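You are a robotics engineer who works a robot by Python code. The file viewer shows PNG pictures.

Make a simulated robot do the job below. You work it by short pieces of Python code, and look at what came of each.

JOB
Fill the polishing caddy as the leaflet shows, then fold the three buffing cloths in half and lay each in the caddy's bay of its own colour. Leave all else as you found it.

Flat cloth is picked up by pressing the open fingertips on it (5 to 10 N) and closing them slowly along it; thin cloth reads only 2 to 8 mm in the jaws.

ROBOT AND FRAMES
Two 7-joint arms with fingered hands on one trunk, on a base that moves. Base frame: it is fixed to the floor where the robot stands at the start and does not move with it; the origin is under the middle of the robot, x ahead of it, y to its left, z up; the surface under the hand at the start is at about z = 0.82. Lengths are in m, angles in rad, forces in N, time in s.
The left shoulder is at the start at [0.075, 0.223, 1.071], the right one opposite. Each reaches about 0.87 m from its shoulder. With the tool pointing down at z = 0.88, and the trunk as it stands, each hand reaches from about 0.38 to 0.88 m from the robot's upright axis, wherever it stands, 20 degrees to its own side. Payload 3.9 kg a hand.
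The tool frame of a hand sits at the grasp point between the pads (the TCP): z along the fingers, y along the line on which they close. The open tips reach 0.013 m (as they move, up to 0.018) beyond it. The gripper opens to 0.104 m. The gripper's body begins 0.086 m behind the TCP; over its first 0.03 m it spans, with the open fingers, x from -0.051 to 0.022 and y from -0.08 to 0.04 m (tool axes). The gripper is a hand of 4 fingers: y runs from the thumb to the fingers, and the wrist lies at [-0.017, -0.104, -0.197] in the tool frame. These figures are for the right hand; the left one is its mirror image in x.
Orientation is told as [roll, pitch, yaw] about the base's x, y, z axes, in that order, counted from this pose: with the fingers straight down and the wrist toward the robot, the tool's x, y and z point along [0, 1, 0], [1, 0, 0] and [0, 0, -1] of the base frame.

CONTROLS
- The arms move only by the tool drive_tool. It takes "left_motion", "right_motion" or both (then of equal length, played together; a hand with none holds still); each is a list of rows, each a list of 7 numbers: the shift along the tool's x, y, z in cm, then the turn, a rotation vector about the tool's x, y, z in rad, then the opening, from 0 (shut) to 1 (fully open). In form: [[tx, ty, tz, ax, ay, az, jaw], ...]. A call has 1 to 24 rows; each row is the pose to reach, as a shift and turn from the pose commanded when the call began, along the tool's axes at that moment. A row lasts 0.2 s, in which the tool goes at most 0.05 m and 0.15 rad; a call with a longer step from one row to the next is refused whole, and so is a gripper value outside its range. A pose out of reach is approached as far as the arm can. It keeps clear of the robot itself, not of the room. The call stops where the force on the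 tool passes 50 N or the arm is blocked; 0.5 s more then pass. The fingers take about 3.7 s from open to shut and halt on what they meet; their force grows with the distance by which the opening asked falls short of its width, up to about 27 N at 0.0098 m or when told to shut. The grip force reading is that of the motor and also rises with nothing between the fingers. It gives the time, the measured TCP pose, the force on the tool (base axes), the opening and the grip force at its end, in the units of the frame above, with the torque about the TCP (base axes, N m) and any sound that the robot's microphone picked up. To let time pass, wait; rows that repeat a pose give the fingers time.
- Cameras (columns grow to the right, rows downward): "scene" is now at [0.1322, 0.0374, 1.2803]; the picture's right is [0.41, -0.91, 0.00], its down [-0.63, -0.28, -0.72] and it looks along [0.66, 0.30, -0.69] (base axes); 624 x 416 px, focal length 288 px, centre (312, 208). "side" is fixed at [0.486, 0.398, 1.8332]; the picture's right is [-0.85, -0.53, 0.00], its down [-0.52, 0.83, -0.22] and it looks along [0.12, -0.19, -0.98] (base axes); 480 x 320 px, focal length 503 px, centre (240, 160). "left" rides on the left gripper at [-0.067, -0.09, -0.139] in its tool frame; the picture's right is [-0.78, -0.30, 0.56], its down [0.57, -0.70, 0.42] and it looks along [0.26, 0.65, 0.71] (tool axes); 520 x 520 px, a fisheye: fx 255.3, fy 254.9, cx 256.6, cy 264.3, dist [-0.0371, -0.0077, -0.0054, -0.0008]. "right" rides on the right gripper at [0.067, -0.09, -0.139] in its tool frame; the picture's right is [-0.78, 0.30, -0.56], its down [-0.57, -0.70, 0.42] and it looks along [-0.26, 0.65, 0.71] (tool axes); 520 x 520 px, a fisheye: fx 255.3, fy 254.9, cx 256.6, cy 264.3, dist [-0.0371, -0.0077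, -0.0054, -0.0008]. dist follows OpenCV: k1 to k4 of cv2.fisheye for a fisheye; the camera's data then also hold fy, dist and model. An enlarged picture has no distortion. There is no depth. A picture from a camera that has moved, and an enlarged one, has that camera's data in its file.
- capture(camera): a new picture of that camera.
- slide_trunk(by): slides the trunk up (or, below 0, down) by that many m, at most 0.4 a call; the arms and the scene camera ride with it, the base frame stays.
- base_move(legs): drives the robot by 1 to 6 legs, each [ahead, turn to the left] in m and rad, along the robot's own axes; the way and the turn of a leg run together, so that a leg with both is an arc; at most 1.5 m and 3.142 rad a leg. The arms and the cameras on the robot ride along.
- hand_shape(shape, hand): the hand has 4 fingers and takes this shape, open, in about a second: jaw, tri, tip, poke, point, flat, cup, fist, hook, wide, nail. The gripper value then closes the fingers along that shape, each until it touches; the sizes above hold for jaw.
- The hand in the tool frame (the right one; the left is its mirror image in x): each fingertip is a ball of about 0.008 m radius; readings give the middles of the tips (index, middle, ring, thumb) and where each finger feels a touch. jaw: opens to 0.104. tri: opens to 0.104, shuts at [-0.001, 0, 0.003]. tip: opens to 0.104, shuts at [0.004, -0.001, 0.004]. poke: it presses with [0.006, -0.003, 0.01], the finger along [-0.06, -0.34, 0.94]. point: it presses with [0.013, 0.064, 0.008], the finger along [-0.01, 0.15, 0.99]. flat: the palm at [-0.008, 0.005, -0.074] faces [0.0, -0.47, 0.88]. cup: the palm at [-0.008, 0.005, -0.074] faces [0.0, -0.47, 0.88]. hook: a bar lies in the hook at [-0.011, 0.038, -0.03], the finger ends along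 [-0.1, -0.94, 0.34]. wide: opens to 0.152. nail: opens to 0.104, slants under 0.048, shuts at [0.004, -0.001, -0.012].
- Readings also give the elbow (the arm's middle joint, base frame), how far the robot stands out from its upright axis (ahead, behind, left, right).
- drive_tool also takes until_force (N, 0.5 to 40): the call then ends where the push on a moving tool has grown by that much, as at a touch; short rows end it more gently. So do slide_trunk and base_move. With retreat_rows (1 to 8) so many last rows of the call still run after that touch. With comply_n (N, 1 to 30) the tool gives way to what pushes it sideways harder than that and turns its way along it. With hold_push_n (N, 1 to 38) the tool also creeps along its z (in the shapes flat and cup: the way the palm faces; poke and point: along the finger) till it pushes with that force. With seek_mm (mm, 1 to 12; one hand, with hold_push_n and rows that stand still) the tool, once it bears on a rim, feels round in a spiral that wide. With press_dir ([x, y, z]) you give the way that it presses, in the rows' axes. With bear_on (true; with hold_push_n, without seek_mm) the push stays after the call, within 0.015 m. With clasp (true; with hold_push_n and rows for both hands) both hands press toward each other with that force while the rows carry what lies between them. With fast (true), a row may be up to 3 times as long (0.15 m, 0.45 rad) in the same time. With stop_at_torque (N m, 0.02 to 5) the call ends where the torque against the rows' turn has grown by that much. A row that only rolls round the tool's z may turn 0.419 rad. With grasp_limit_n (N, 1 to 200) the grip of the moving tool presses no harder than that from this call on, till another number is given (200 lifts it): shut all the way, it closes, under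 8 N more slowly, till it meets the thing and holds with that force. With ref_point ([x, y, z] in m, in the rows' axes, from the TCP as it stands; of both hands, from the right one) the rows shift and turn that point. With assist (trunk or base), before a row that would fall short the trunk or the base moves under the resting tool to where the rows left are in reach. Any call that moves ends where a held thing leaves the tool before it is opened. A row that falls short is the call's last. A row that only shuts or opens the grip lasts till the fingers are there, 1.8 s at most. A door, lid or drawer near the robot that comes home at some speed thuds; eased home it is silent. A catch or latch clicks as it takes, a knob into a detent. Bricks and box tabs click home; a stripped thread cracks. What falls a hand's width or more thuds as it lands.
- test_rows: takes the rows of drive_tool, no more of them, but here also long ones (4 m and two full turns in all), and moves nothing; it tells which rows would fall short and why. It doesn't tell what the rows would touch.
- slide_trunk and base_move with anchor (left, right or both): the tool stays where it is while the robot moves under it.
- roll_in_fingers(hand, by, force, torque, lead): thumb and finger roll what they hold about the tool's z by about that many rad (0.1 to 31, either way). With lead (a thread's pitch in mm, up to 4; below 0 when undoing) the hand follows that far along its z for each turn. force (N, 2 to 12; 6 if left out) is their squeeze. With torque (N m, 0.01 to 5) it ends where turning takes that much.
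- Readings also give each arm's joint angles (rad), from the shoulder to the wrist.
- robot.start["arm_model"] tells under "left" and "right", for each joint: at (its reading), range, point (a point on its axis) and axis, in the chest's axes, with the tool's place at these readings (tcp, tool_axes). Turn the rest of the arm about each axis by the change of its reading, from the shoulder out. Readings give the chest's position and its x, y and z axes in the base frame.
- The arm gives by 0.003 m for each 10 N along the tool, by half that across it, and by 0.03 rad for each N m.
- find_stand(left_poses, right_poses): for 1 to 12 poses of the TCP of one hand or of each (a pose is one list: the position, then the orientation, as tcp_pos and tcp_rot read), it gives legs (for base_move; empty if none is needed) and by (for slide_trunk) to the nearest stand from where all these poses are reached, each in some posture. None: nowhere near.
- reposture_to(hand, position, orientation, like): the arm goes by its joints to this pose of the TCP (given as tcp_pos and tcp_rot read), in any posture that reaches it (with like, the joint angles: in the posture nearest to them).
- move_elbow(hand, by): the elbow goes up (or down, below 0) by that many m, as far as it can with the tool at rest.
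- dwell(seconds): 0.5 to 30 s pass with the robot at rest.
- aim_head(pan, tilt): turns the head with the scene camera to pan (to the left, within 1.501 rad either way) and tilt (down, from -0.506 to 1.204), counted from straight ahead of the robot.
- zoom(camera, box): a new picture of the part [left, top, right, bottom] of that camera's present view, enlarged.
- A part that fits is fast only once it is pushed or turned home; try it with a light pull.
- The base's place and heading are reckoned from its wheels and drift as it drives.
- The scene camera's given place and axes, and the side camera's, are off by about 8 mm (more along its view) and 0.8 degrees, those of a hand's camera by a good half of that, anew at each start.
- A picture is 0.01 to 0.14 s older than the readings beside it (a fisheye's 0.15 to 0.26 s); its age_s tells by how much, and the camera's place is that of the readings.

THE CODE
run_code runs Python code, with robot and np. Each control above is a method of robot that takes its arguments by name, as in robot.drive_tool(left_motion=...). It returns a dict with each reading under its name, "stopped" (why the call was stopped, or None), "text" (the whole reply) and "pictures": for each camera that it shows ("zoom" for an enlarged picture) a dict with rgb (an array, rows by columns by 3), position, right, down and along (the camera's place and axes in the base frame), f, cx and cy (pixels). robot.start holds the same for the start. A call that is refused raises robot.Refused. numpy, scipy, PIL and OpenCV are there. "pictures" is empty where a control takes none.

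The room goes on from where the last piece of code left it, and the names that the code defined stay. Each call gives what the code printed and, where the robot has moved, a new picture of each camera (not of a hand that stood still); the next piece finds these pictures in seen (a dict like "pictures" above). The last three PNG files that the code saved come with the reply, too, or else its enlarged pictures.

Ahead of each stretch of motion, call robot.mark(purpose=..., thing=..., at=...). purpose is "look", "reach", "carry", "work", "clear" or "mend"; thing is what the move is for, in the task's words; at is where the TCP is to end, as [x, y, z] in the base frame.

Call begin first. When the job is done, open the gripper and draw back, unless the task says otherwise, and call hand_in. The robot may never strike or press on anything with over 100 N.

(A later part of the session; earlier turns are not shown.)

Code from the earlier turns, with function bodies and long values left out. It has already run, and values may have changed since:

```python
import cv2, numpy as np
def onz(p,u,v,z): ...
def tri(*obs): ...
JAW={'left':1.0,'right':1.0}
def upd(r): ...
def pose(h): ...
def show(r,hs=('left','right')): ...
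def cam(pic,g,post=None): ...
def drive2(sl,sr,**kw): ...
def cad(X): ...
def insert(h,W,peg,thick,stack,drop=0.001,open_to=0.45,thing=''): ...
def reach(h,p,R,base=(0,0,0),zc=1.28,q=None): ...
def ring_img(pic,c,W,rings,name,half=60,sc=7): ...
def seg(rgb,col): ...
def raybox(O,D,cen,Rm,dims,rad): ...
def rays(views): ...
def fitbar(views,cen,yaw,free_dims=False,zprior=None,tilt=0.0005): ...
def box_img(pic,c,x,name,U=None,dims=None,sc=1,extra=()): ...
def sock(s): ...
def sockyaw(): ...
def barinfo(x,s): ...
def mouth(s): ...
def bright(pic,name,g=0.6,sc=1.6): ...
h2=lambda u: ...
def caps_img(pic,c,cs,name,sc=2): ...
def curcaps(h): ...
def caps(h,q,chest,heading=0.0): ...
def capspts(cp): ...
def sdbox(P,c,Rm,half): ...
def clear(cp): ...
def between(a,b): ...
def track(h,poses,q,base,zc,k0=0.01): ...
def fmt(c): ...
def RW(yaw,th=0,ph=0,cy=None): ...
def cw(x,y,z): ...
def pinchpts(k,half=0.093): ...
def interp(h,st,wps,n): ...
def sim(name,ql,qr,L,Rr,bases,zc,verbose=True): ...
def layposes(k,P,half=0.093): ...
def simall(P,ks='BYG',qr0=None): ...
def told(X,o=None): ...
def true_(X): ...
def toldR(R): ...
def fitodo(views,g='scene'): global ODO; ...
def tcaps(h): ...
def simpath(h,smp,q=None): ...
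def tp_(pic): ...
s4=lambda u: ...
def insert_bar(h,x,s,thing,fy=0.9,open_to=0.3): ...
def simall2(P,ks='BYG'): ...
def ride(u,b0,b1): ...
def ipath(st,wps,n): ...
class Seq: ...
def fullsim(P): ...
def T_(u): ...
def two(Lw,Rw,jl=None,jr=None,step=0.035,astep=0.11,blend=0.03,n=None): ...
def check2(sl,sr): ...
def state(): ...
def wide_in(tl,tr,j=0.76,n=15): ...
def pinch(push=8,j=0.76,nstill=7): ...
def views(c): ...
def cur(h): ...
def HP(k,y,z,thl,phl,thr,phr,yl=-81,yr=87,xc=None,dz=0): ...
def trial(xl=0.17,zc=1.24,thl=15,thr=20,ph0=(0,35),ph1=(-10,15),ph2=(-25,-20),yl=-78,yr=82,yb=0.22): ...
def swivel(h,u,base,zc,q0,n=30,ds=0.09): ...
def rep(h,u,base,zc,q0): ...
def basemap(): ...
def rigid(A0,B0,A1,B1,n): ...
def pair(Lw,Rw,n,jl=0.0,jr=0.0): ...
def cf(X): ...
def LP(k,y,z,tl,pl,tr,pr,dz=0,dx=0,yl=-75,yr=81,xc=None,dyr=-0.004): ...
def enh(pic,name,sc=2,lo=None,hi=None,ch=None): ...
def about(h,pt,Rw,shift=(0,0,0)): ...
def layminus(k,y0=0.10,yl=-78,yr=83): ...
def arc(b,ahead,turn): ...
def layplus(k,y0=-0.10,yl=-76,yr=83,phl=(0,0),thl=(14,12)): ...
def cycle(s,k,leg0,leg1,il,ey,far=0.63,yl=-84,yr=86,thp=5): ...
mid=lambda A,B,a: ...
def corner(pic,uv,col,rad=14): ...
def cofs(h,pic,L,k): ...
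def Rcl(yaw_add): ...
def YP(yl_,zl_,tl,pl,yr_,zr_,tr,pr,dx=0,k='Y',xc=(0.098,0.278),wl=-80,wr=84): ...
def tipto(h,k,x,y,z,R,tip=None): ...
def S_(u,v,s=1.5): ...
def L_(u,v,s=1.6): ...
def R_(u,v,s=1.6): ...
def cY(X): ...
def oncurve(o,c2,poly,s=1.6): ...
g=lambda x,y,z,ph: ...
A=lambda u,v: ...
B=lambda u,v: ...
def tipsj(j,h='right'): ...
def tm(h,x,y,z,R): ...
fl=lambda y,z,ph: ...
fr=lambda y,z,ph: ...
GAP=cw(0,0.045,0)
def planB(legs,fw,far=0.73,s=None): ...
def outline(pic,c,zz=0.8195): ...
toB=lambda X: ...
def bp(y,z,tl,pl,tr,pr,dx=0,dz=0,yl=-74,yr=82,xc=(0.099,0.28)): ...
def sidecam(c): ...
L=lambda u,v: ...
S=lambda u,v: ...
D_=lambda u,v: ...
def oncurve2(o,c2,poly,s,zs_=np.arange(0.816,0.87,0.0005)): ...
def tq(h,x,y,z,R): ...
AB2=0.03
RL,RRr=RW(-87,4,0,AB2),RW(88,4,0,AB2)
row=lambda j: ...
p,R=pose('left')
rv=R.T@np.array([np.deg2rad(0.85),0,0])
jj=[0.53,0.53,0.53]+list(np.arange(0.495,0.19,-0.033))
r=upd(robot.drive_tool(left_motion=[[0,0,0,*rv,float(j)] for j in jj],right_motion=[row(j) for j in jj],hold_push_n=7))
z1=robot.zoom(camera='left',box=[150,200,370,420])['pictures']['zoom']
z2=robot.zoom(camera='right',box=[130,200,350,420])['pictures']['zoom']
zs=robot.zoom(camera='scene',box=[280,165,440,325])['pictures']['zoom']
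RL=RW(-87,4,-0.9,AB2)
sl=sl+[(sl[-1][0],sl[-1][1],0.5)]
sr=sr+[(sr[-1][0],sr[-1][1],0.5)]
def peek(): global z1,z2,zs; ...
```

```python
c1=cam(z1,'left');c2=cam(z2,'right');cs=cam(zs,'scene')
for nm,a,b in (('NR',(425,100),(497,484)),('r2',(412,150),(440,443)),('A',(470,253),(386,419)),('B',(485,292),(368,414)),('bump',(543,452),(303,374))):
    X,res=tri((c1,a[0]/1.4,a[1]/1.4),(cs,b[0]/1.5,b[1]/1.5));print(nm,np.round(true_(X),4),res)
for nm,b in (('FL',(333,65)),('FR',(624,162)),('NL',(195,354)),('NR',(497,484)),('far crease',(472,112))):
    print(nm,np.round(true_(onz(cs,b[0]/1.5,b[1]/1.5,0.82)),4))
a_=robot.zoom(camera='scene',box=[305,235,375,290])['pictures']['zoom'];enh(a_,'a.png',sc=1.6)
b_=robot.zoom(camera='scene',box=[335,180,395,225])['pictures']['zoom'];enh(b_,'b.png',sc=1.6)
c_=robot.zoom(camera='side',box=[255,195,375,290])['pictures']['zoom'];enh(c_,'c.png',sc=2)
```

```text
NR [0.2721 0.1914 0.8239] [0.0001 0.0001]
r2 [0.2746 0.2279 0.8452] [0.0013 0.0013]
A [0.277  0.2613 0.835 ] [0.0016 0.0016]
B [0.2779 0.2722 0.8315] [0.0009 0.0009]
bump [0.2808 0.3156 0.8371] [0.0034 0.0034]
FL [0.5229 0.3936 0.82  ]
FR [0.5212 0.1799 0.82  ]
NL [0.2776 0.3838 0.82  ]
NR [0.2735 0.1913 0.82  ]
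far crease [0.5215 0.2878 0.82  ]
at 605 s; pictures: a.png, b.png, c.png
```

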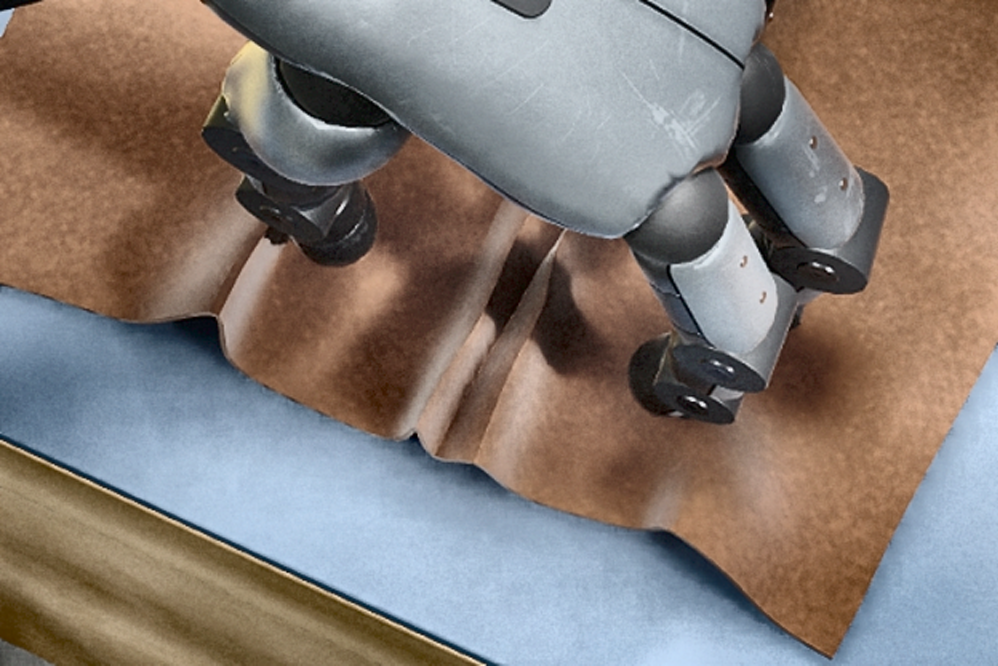

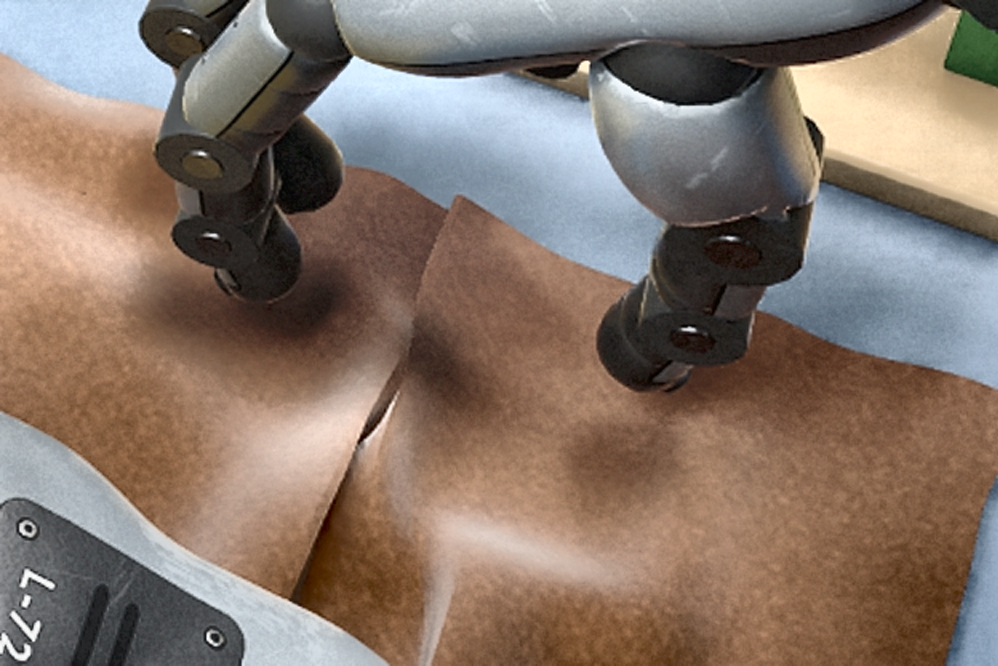

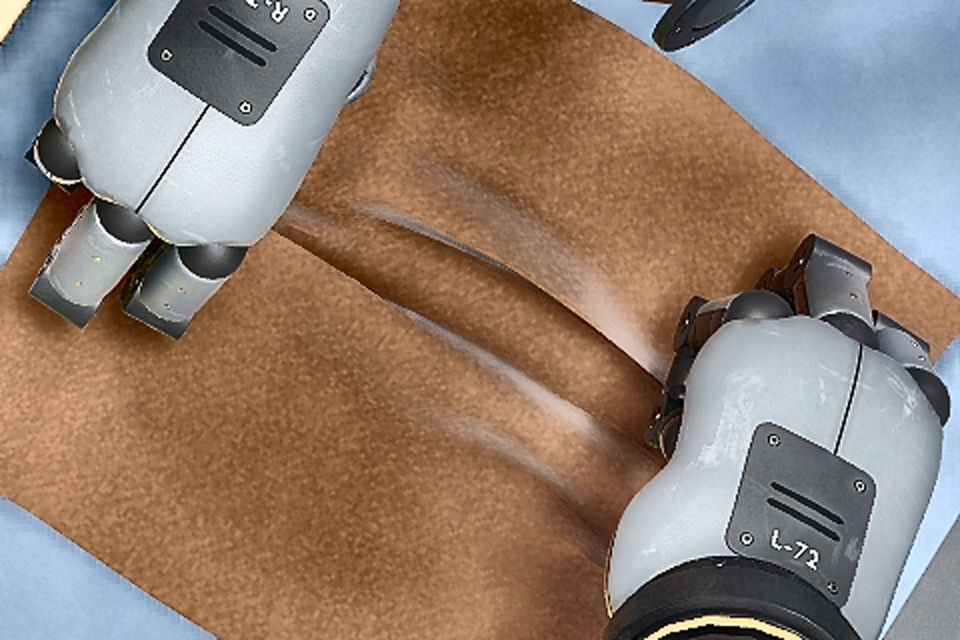

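```python
cb=cam(b_,'scene');ca=cam(a_,'scene')
poly=[(360,440),(400,370),(413,320),(425,270),(445,220),(458,196)]
for uv in ((335,272),(360,290),(400,315),(447,345)):
    print(uv,oncurve2((c2,uv[0]/1.4,uv[1]/1.4),cb,poly,1.6))
for p in ((300,150),(390,172),(600,272),(780,320),(990,385)): print('far hem',np.round(true_(onz(cb,p[0]/1.6,p[1]/1.6,0.821)),4))
for p in ((10,290),(130,320),(260,380),(370,432),(560,508),(780,630)): print('near hem',np.round(true_(onz(ca,p[0]/1.6,p[1]/1.6,0.821)),4))
for uv in ((330,362),(400,330),(485,292)):
    print('B',uv,oncurve2((c1,uv[0]/1.4,uv[1]/1.4),ca,[(413,433),(450,360),(485,315),(520,225)],1.6))
for uv in ((350,330),(410,290),(470,253)):
    print('A',uv,oncurve2((c1,uv[0]/1.4,uv[1]/1.4),ca,[(477,463),(505,360),(540,280),(562,235)],1.6))
```

```text
(335, 272) (array([0.4662, 0.2823, 0.829 ]), np.float64(0.1))
(360, 290) (array([0.4746, 0.2812, 0.8305]), np.float64(0.2))
(400, 315) (array([0.4899, 0.2833, 0.8285]), np.float64(0.4))
(447, 345) (array([0.5087, 0.2848, 0.8275]), np.float64(0.2))
far hem [0.5223 0.3155 0.821 ]
far hem [0.5239 0.2985 0.821 ]
far hem [0.517 0.256 0.821]
far hem [0.5194 0.223  0.821 ]
far hem [0.5201 0.1848 0.821 ]
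near hem [0.2788 0.3592 0.821 ]
near hem [0.2824 0.3352 0.821 ]
near hem [0.281  0.3074 0.821 ]
near hem [0.2796 0.2842 0.821 ]
near hem [0.2797 0.2461 0.821 ]
near hem [0.2738 0.2013 0.821 ]
B (330, 362) (array([0.3244, 0.2719, 0.841 ]), np.float64(8.7))
B (400, 330) (array([0.3027, 0.2714, 0.8355]), np.float64(0.5))
B (485, 292) (array([0.2754, 0.275 , 0.836 ]), np.float64(3.4))
A (350, 330) (array([0.3177, 0.2638, 0.837 ]), np.float64(0.4))
A (410, 290) (array([0.2944, 0.264 , 0.8385]), np.float64(0.5))
A (470, 253) (array([0.2752, 0.2622, 0.8355]), np.float64(2.4))
at 605 s; pictures: none, as the robot has not moved
```

```python
PL=np.array([0.307,0.276,0.8355]);PR=np.array([0.489,0.276,0.834])
jl,jr=0.34,0.39
sl,sr=pair([(PL+[0,0,0.005],RL),(PL,RL)],[(PR+[0,0,0.005],RRr),(PR,RRr)],4,jl,jr)
robot.mark(purpose='work',thing='brown buffing cloth: pinch the ridge on its middle line',at=told(PL).tolist())
drive2(sl,sr)
r=upd(robot.drive_tool(left_motion=[row(jl)]*6,right_motion=[row(jr)]*6,hold_push_n=6));show(r)
print(r['left_fingertips'],r['right_fingertips']);print({k:v for k,v in r.items() if 'touch' in k})
peek()
```

```text
t 606.1 stopped: None
  left pos [0.3135, 0.2749, 0.8354] rot [0.07, -0.021, -1.508] F [-0.5, 0.0, 0.2] T [0.05, -0.06, 0.05] gap 0.0342 gf 0.1
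  right pos [0.4945, 0.272, 0.8337] rot [-0.07, 0.002, 1.55] F [0.5, 0.2, 0.6] T [-0.07, 0.06, 0.03] gap 0.0414 gf 0.1
t 607.4 stopped: None
  left pos [0.3134, 0.2744, 0.8319] rot [0.073, -0.017, -1.506] F [-0.5, 0.5, 6.2] T [0.18, -0.05, 0.07] gap 0.0356 gf 0.0
  right pos [0.495, 0.2719, 0.8294] rot [-0.072, 0.002, 1.548] F [0.0, 0.3, 7.0] T [-0.31, 0.06, 0.0] gap 0.04 gf 0.1
[[-0.0088, 0.0252, 0.0045], [0.0111, 0.0242, 0.0047], [0.0296, -0.0072, -0.0545], [0.0007, -0.0272, 0.003]] [[0.0082, 0.0278, 0.0042], [-0.0112, 0.0273, 0.0032], [-0.0299, -0.0071, -0.0538], [0.0001, -0.0286, 0.0026]]
{'left_touch': [None, None, None, [-0.0043, -0.0307, 0.0135]], 'right_touch': [None, None, None, [0.0041, -0.0331, 0.0125]]}
at 607 s; pictures: scene, right, left, side, a.png, b.png, c.png
```

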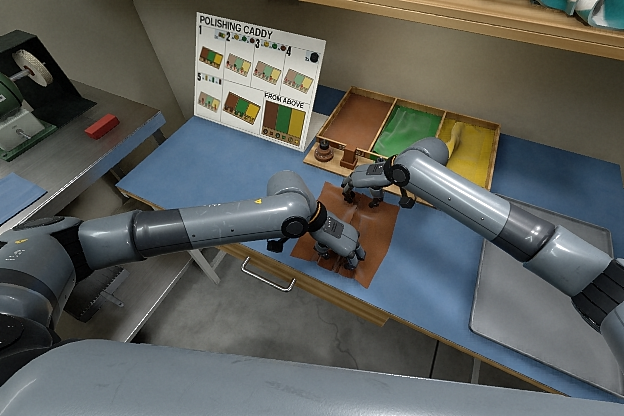

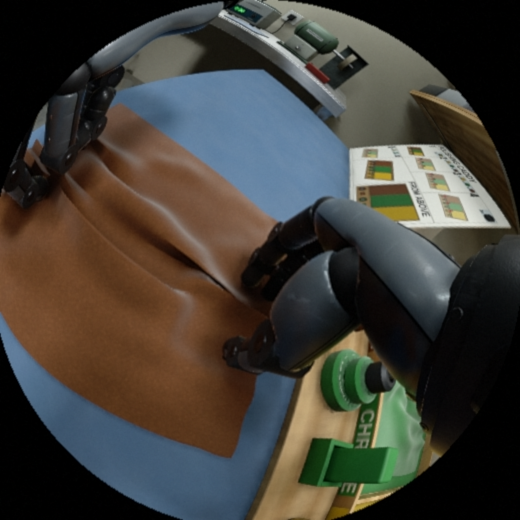

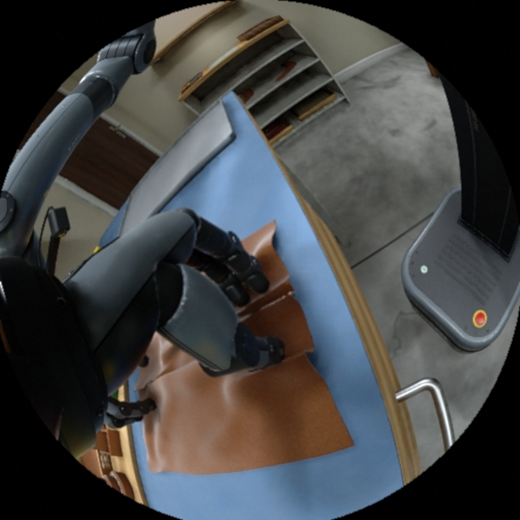

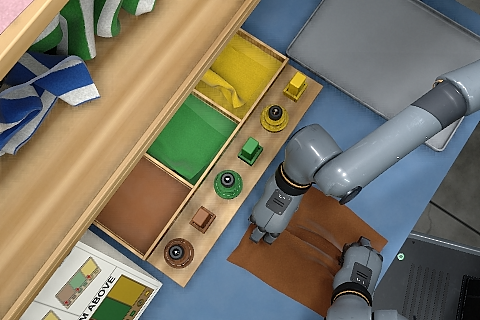

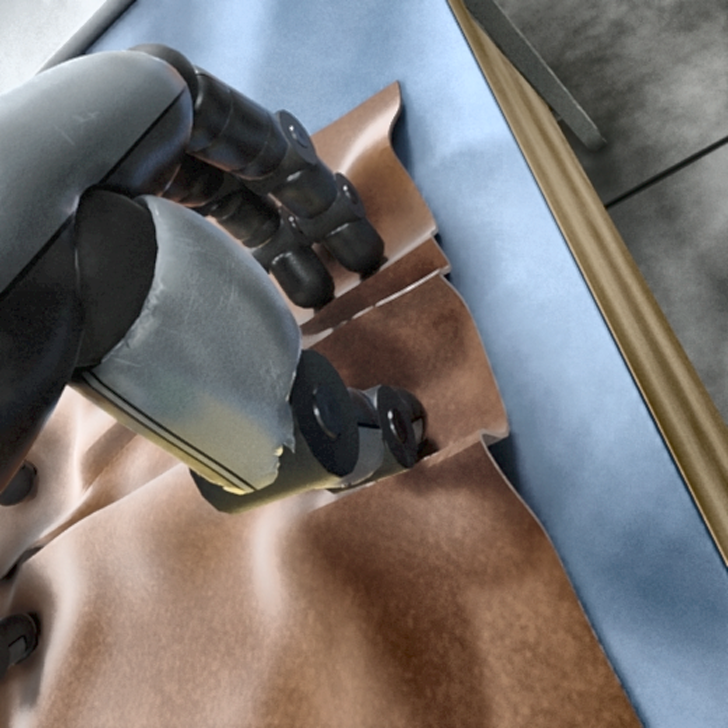

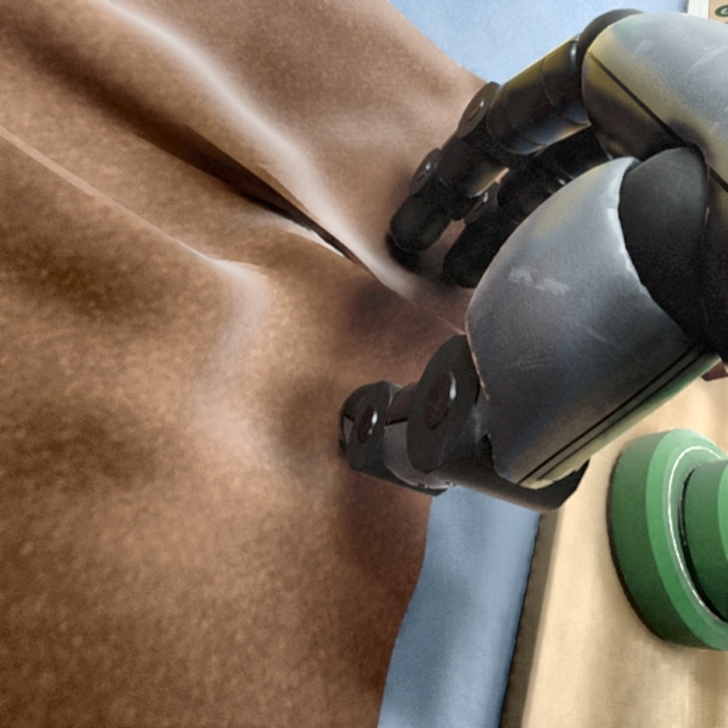

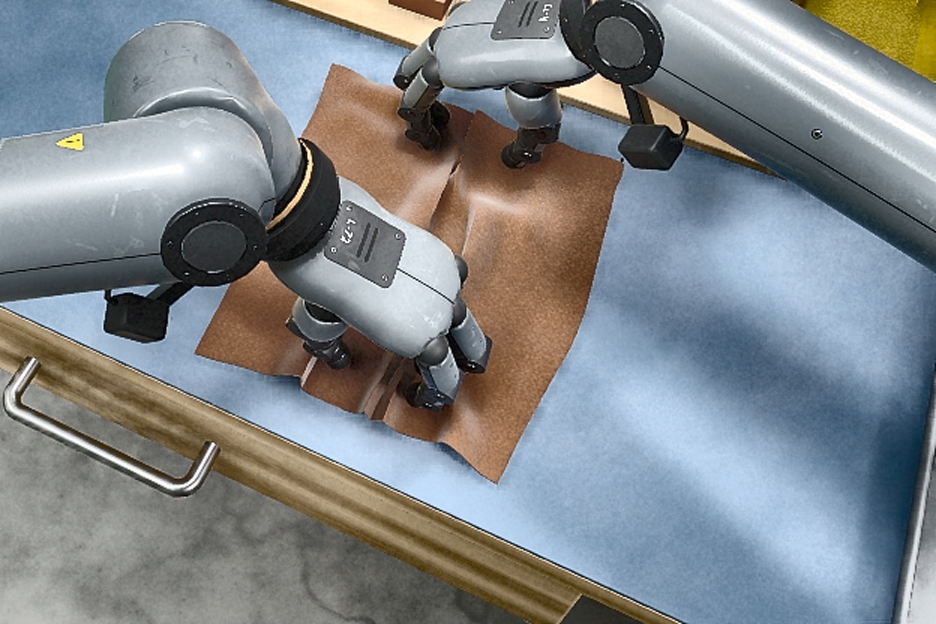

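```python
rvl=pose('left')[1].T@np.array([np.deg2rad(0.5),0,0]);rvr=pose('right')[1].T@np.array([np.deg2rad(-1.1),0,0])
r=upd(robot.drive_tool(left_motion=[[0,0,0,*rvl,jl]]*3+[[0,0,0,*rvl,0]]*3,right_motion=[[0,0,0,*rvr,jr]]*3+[[0,0,0,*rvr,0]]*3,hold_push_n=6));show(r)
JAW['left']=JAW['right']=0.0
print(r['left_fingertips'],r['right_fingertips']);print({k:v for k,v in r.items() if 'touch' in k})
peek()
```

```text
t 611.3 stopped: None
  left pos [0.3131, 0.2732, 0.8313] rot [0.07, -0.014, -1.506] F [-0.3, -0.4, 5.6] T [0.03, -0.16, 0.06] gap 0.0018 gf 27.1
  right pos [0.4954, 0.2713, 0.8308] rot [-0.077, 0.019, 1.548] F [-0.3, -0.7, 6.3] T [-0.14, -0.03, -0.01] gap 0.0 gf 26.9
[[-0.008, 0.016, 0.0025], [0.0114, 0.0105, 0.0041], [0.0295, -0.0056, -0.0629], [-0.0001, -0.0012, 0.002]] [[0.0069, 0.0076, 0.005], [-0.0114, 0.0013, 0.003], [-0.0307, -0.0051, -0.0635], [-0.0004, -0.0073, 0.0043]]
{}
at 611 s; pictures: scene, right, left, side, a.png, b.png, c.png
```

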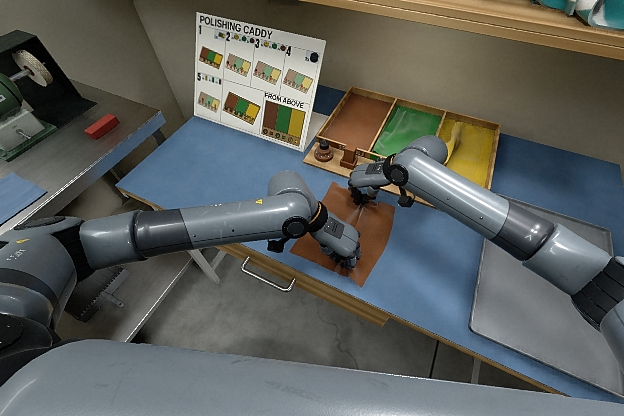

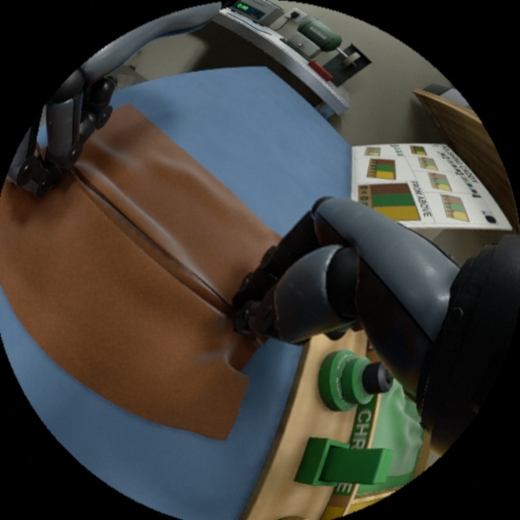

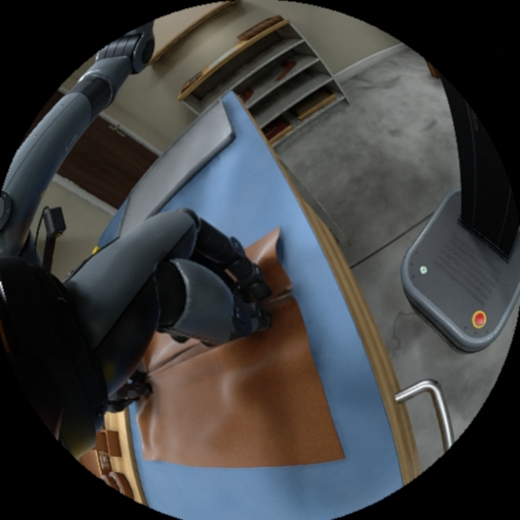

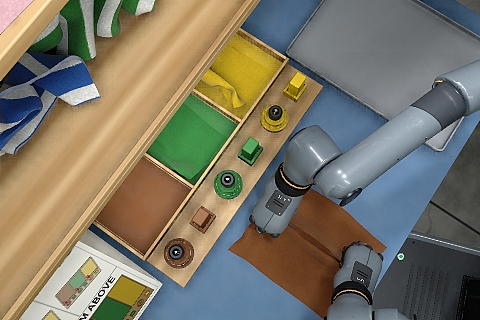

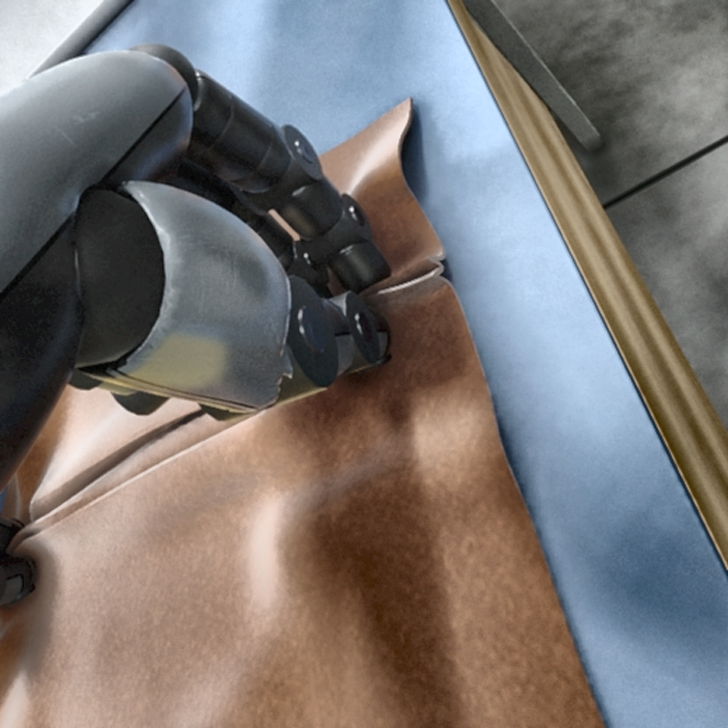

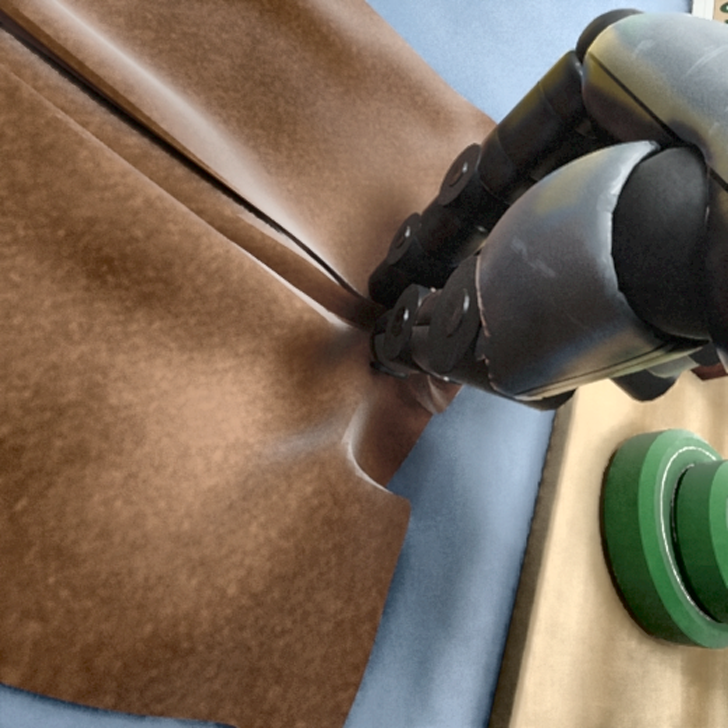

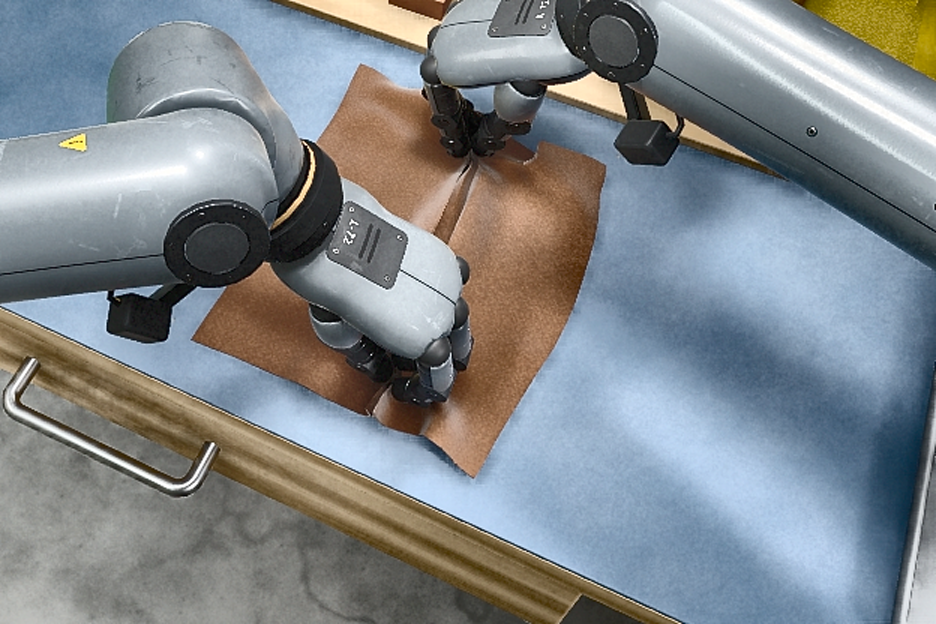

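```python
cl,cr=cur('left'),cur('right')
print(cl[0],cr[0])
sl,sr=pair([(cl[0]+[0.004,0,0.032],cl[1])],[(cr[0]+[-0.003,0,0.032],cr[1])],5)
robot.mark(purpose='work',thing='brown buffing cloth: lift by its middle line to fold it',at=sl[-1][0].tolist())
r=drive2(sl,sr)
print(r['left_fingertips'],r['right_fingertips']);print({k:v for k,v in r.items() if 'touch' in k})
peek()
```

```text
[0.307  0.2746 0.8313] [0.4893 0.276  0.8308]
t 612.7 stopped: None
  left pos [0.3176, 0.2748, 0.8605] rot [0.065, -0.01, -1.504] F [-0.5, 0.2, -0.4] T [-0.02, -0.05, 0.04] gap 0.0014 gf 27.0
  right pos [0.4928, 0.2717, 0.8599] rot [-0.075, 0.019, 1.548] F [0.4, 0.2, 0.6] T [-0.08, 0.05, 0.02] gap 0.0 gf 27.1
[[-0.0076, 0.0154, 0.0025], [0.0111, 0.0101, 0.005], [0.0298, -0.0044, -0.0638], [-0.0001, -0.0012, 0.002]] [[0.0066, 0.008, 0.0059], [-0.0114, 0.0013, 0.003], [-0.0305, -0.0051, -0.0656], [0.0005, -0.006, 0.0045]]
{}
at 613 s; pictures: scene, right, left, side, a.png, b.png, c.png
```

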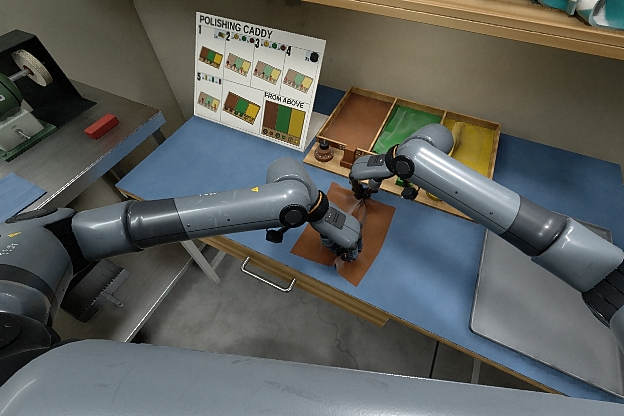

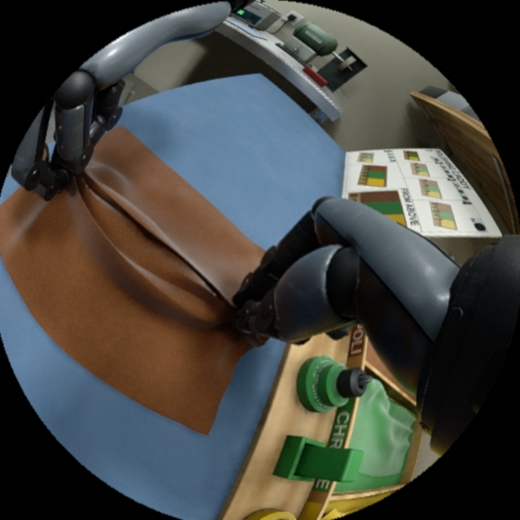

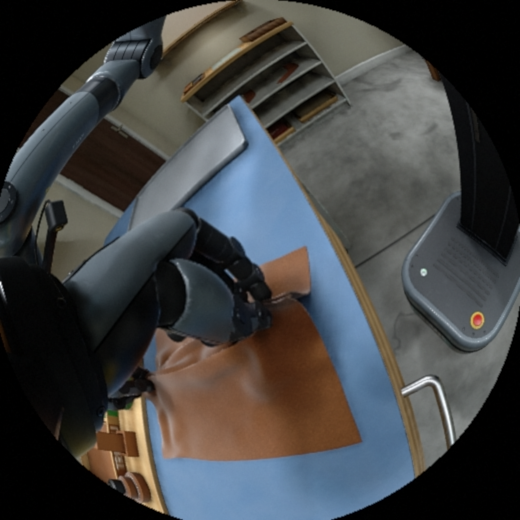

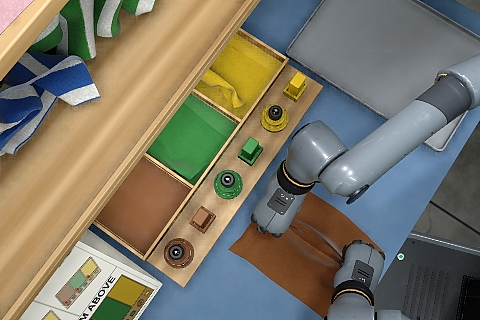

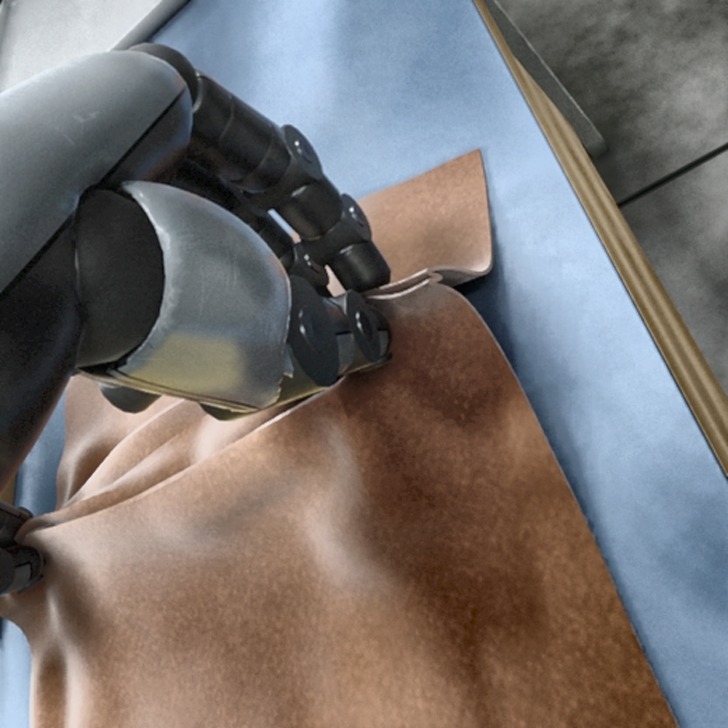

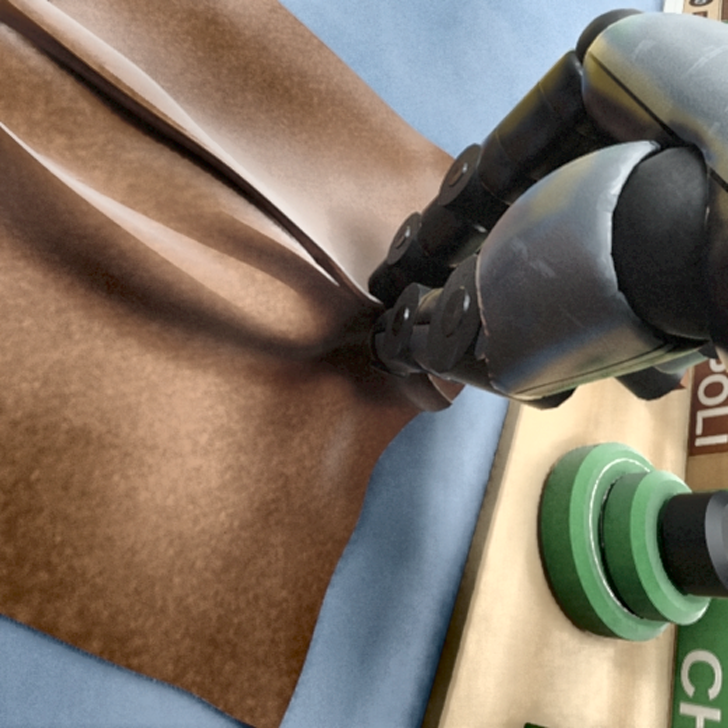

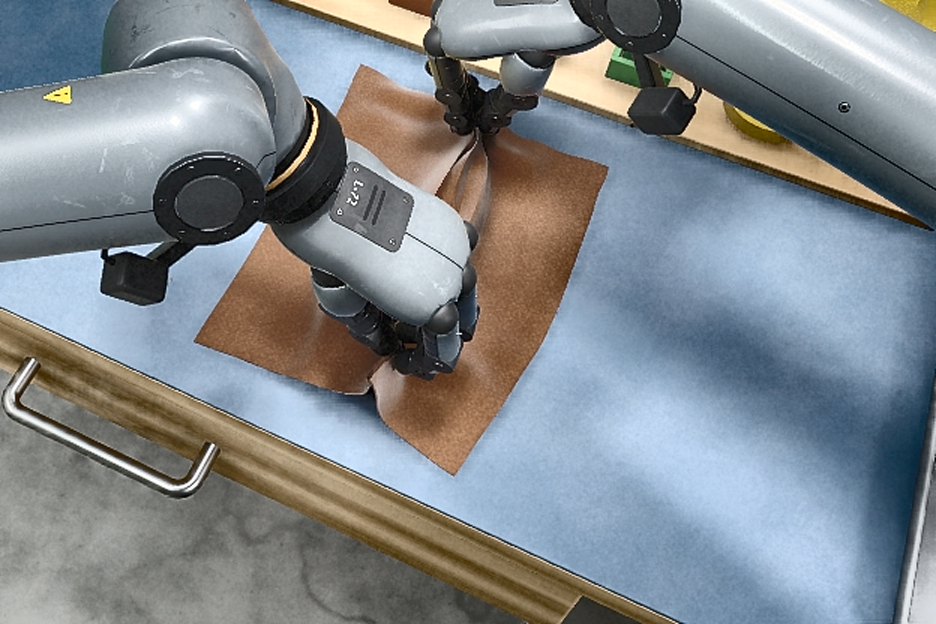

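```python
b0=basemap();b1=arc(b0,0.262,0);h=b0[2];print(b0,b1)
dv=np.array([np.cos(h),np.sin(h),0])
far=GAP+dv*(0.735-GAP[0])/dv[0];SEP=0.174
CL1=(far-dv*SEP+[0,0,0.99],RW(-80,14,0,h));CR1=(far+[0,0,0.982],RW(81,21,34,h))
CL0=ride(CL1,b1,b0);CR0=ride(CR1,b1,b0);print(CL0[0],CR0[0])
cl,cr=cur('left'),cur('right');print(cl[0],cr[0],np.linalg.norm(cl[0]-cr[0]))
a=0.25
ML=(cl[0]*(1-a)+CL0[0]*a,mid(cl[1],CL0[1],a));MR=(cr[0]*(1-a)+CR0[0]*a,mid(cr[1],CR0[1],a))
ML[0][2]=0.962;MR[0][2]=0.960
Lw,Rw=rigid(cl,cr,ML,MR,4)
sl,sr=pair(Lw,Rw,12)
if check2(sl,sr):
    r=drive2(sl,sr)
    print(r['left_fingertips'],r['right_fingertips'])
    z1=robot.zoom(camera='left',box=[100,200,420,520])['pictures']['zoom'];enh(z1,'a.png',sc=1.4)
    z2=robot.zoom(camera='right',box=[0,120,360,480])['pictures']['zoom'];enh(z2,'b.png',sc=1.4)
    zs=robot.zoom(camera='scene',box=[270,135,430,295])['pictures']['zoom'];enh(zs,'c.png',sc=1.5)
```

```text
(np.float64(-0.07611440970891892), np.float64(0.16257232064557425), np.float64(0.302980418803696)) (np.float64(0.17395187631518838), np.float64(0.24074426314484554), np.float64(0.302980418803696))
[0.3189 0.2214 0.99  ] [0.4849 0.2734 0.982 ]
[0.3115 0.2763 0.8605] [0.4867 0.2763 0.8599] 0.17522845088626451
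model    err 0.000 0.000 marg 0.21 0.59 
      [ 0.73  0.87 -0.97  2.3   1.21 -1.09 -0.33] [ 0.66  0.87 -0.73  1.92  1.29 -0.95 -0.42]
12 every row is in reach
t 615.7 stopped: None
  left pos [0.3192, 0.2611, 0.9613] rot [0.114, -0.005, -1.409] F [-0.3, -0.2, 0.0] T [0.06, -0.03, 0.02] gap 0.0011 gf 27.1
  right pos [0.4924, 0.2711, 0.9599] rot [-0.105, -0.145, 1.567] F [0.0, 0.5, 0.2] T [-0.1, 0.01, -0.01] gap 0.0 gf 26.6
[[-0.0076, 0.0154, 0.0025], [0.0113, 0.0092, 0.0042], [0.0298, -0.0044, -0.0638], [-0.0017, -0.0014, 0.0027]] [[0.0069, 0.008, 0.0046], [-0.0116, -0.0002, 0.0025], [-0.0305, -0.0051, -0.0656], [0.0005, -0.006, 0.0045]]
at 616 s; pictures: scene, right, left, side, a.png, b.png, c.png
```

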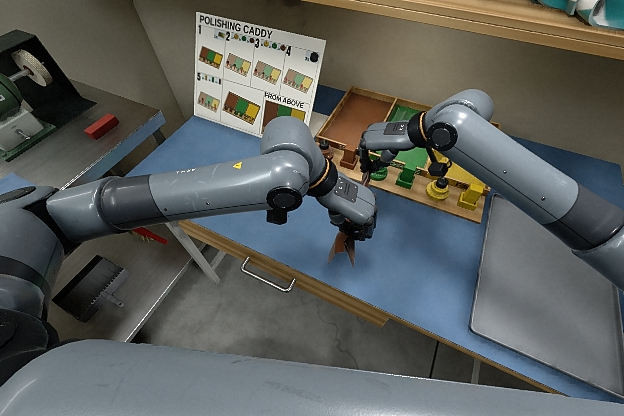

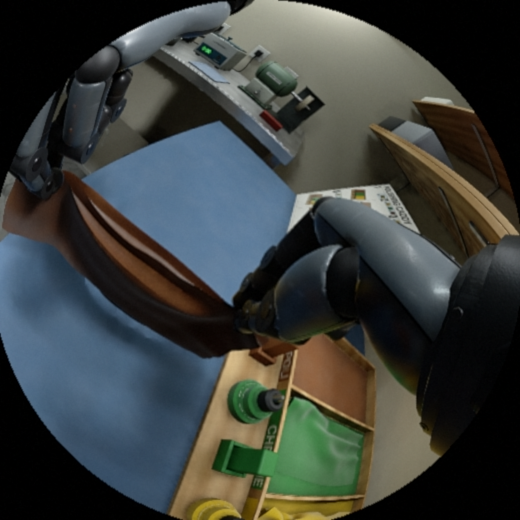

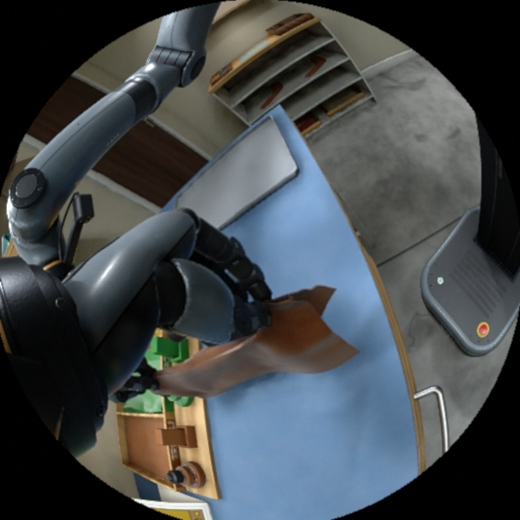

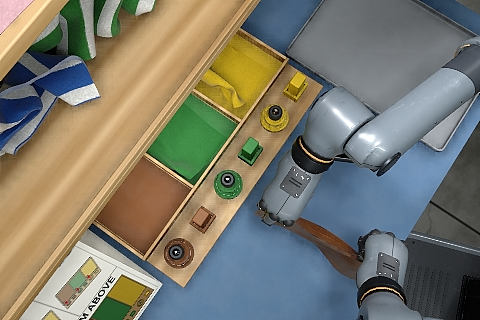

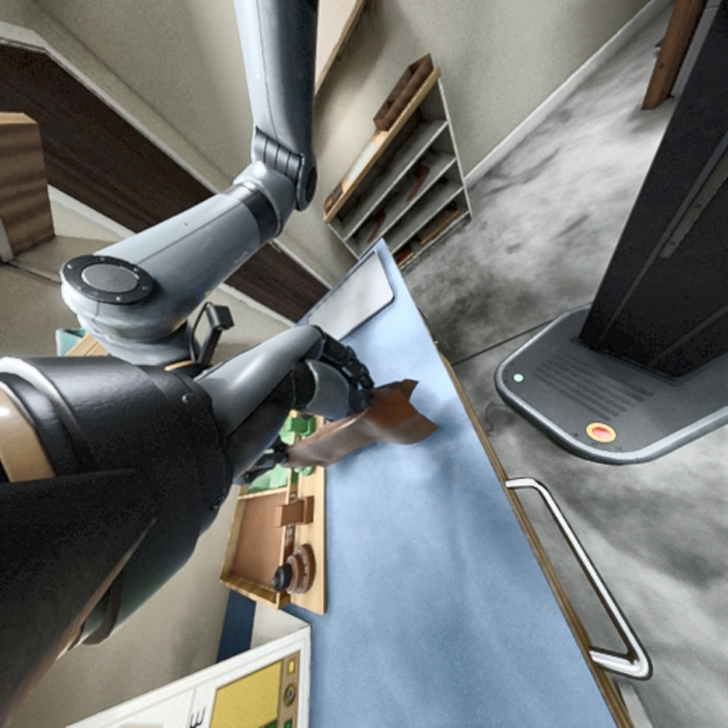

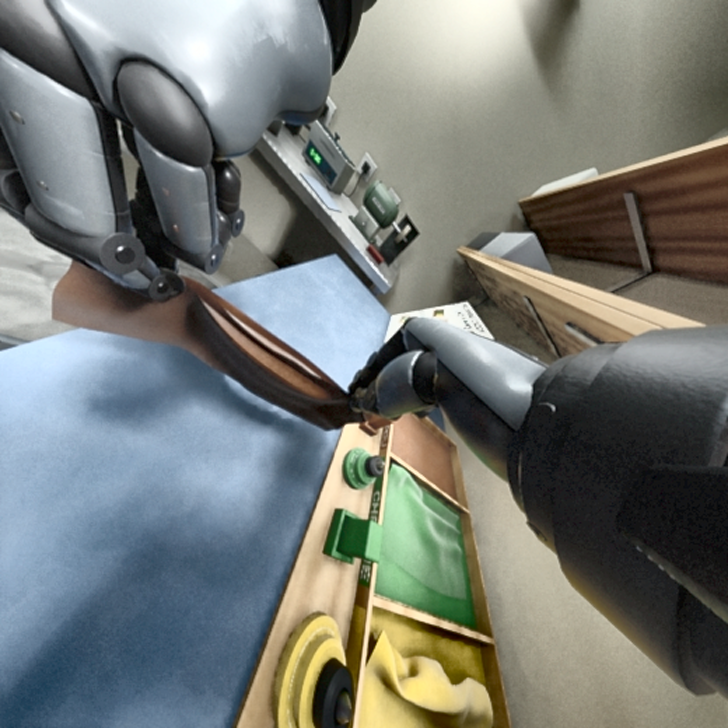

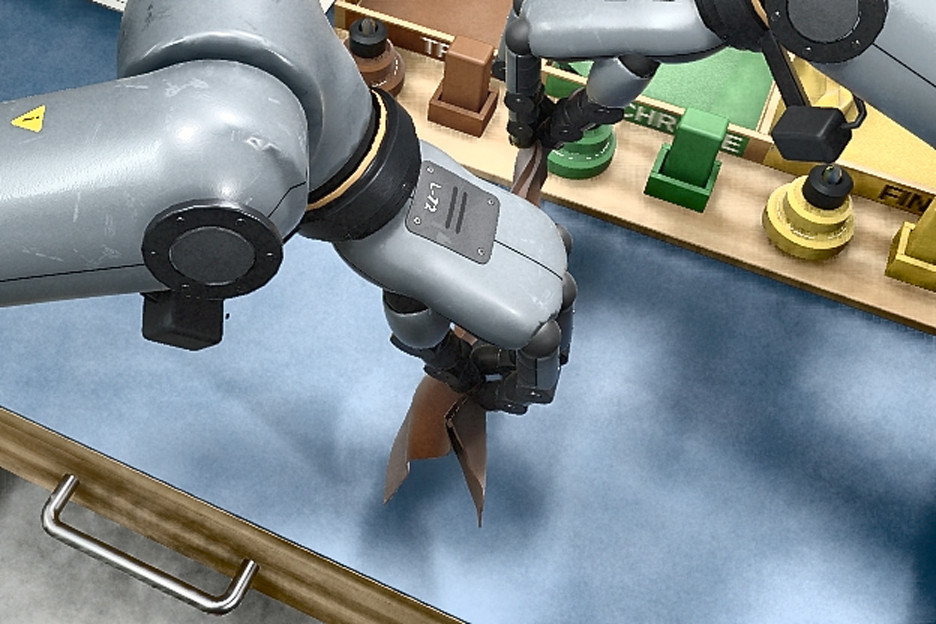

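```python
z1=robot.zoom(camera='left',box=[230,250,390,410])['pictures']['zoom'];enh(z1,'a.png',sc=1.5)
z2=robot.zoom(camera='right',box=[130,240,310,420])['pictures']['zoom'];enh(z2,'b.png',sc=1.5)
zd=robot.zoom(camera='side',box=[245,190,395,295])['pictures']['zoom'];enh(zd,'c.png',sc=2)
pl_=robot.capture(camera='left')['pictures']['left'];c1=cam(pl_,'left');cs=cam(zs,'scene')
for nm,a,b in (('NL',(359,352),(385,502)),('NR',(335,288),(480,526))):
    X,res=tri((c1,*a),(cs,b[0]/1.5,b[1]/1.5));print(nm,np.round(true_(X),4),res)
print(cur('left')[0],cur('right')[0])
```

```text
NL [0.2873 0.2895 0.8388] [0.0001 0.0001]
NR [0.2752 0.2319 0.8865] [0.0011 0.0011]
[0.3134 0.2626 0.9613] [0.4863 0.2757 0.9599]
at 618 s; pictures: a.png, b.png, c.png
```

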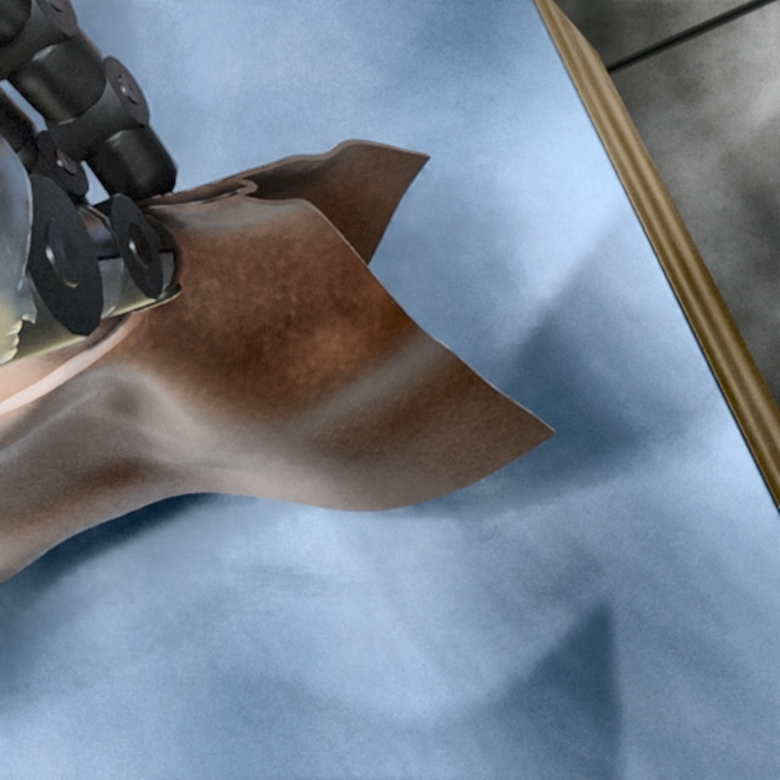

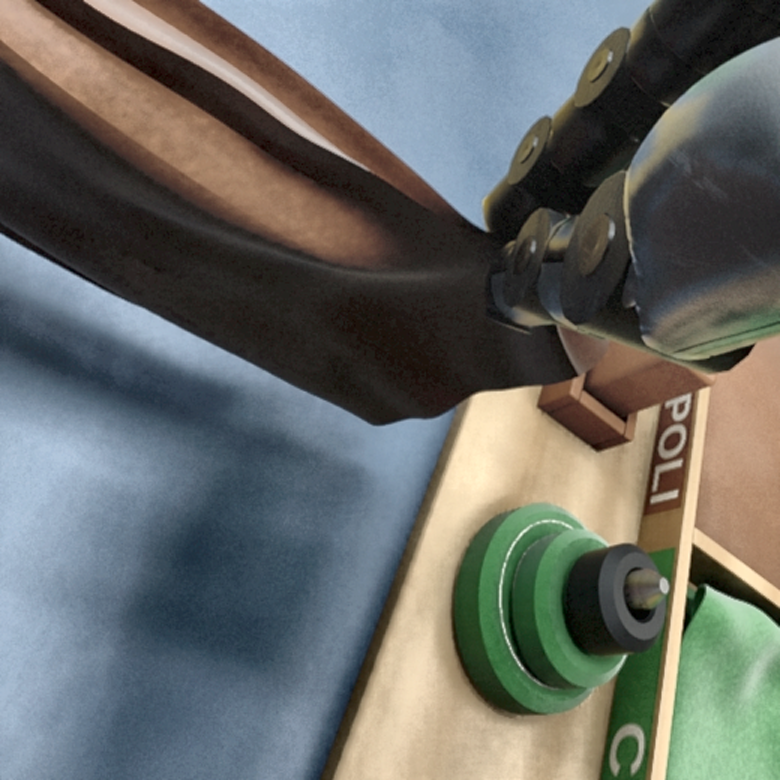

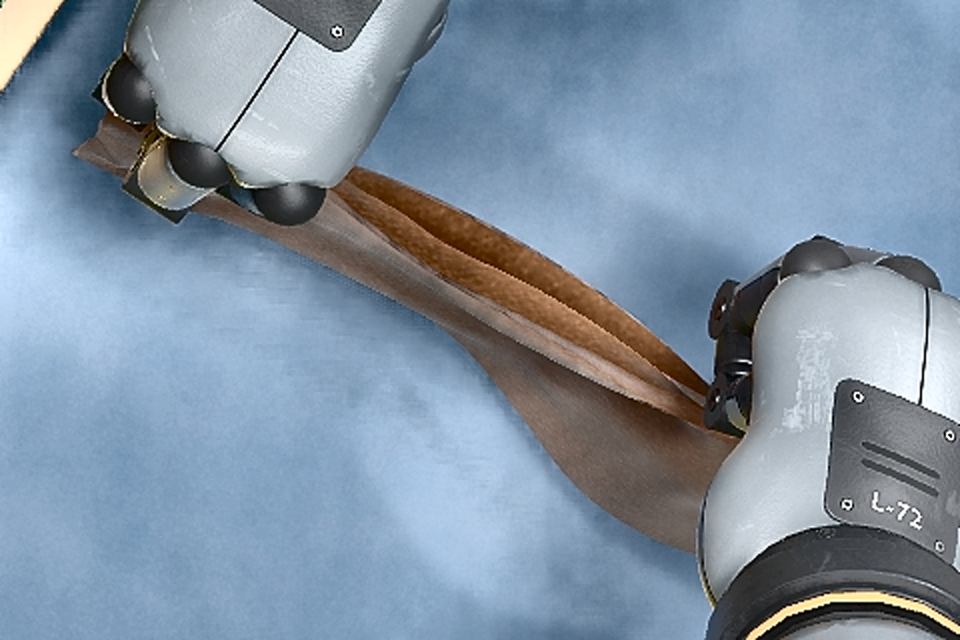

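```python
z3=robot.zoom(camera='left',box=[125,310,265,450])['pictures']['zoom'];bright(z3,'a.png',0.7,1.6)
bright(z2,'b.png',0.45,1.6)
z4=robot.zoom(camera='right',box=[0,140,160,300])['pictures']['zoom'];bright(z4,'c.png',0.5,1.6)
```

```text
at 618 s; pictures: a.png, b.png, c.png
```

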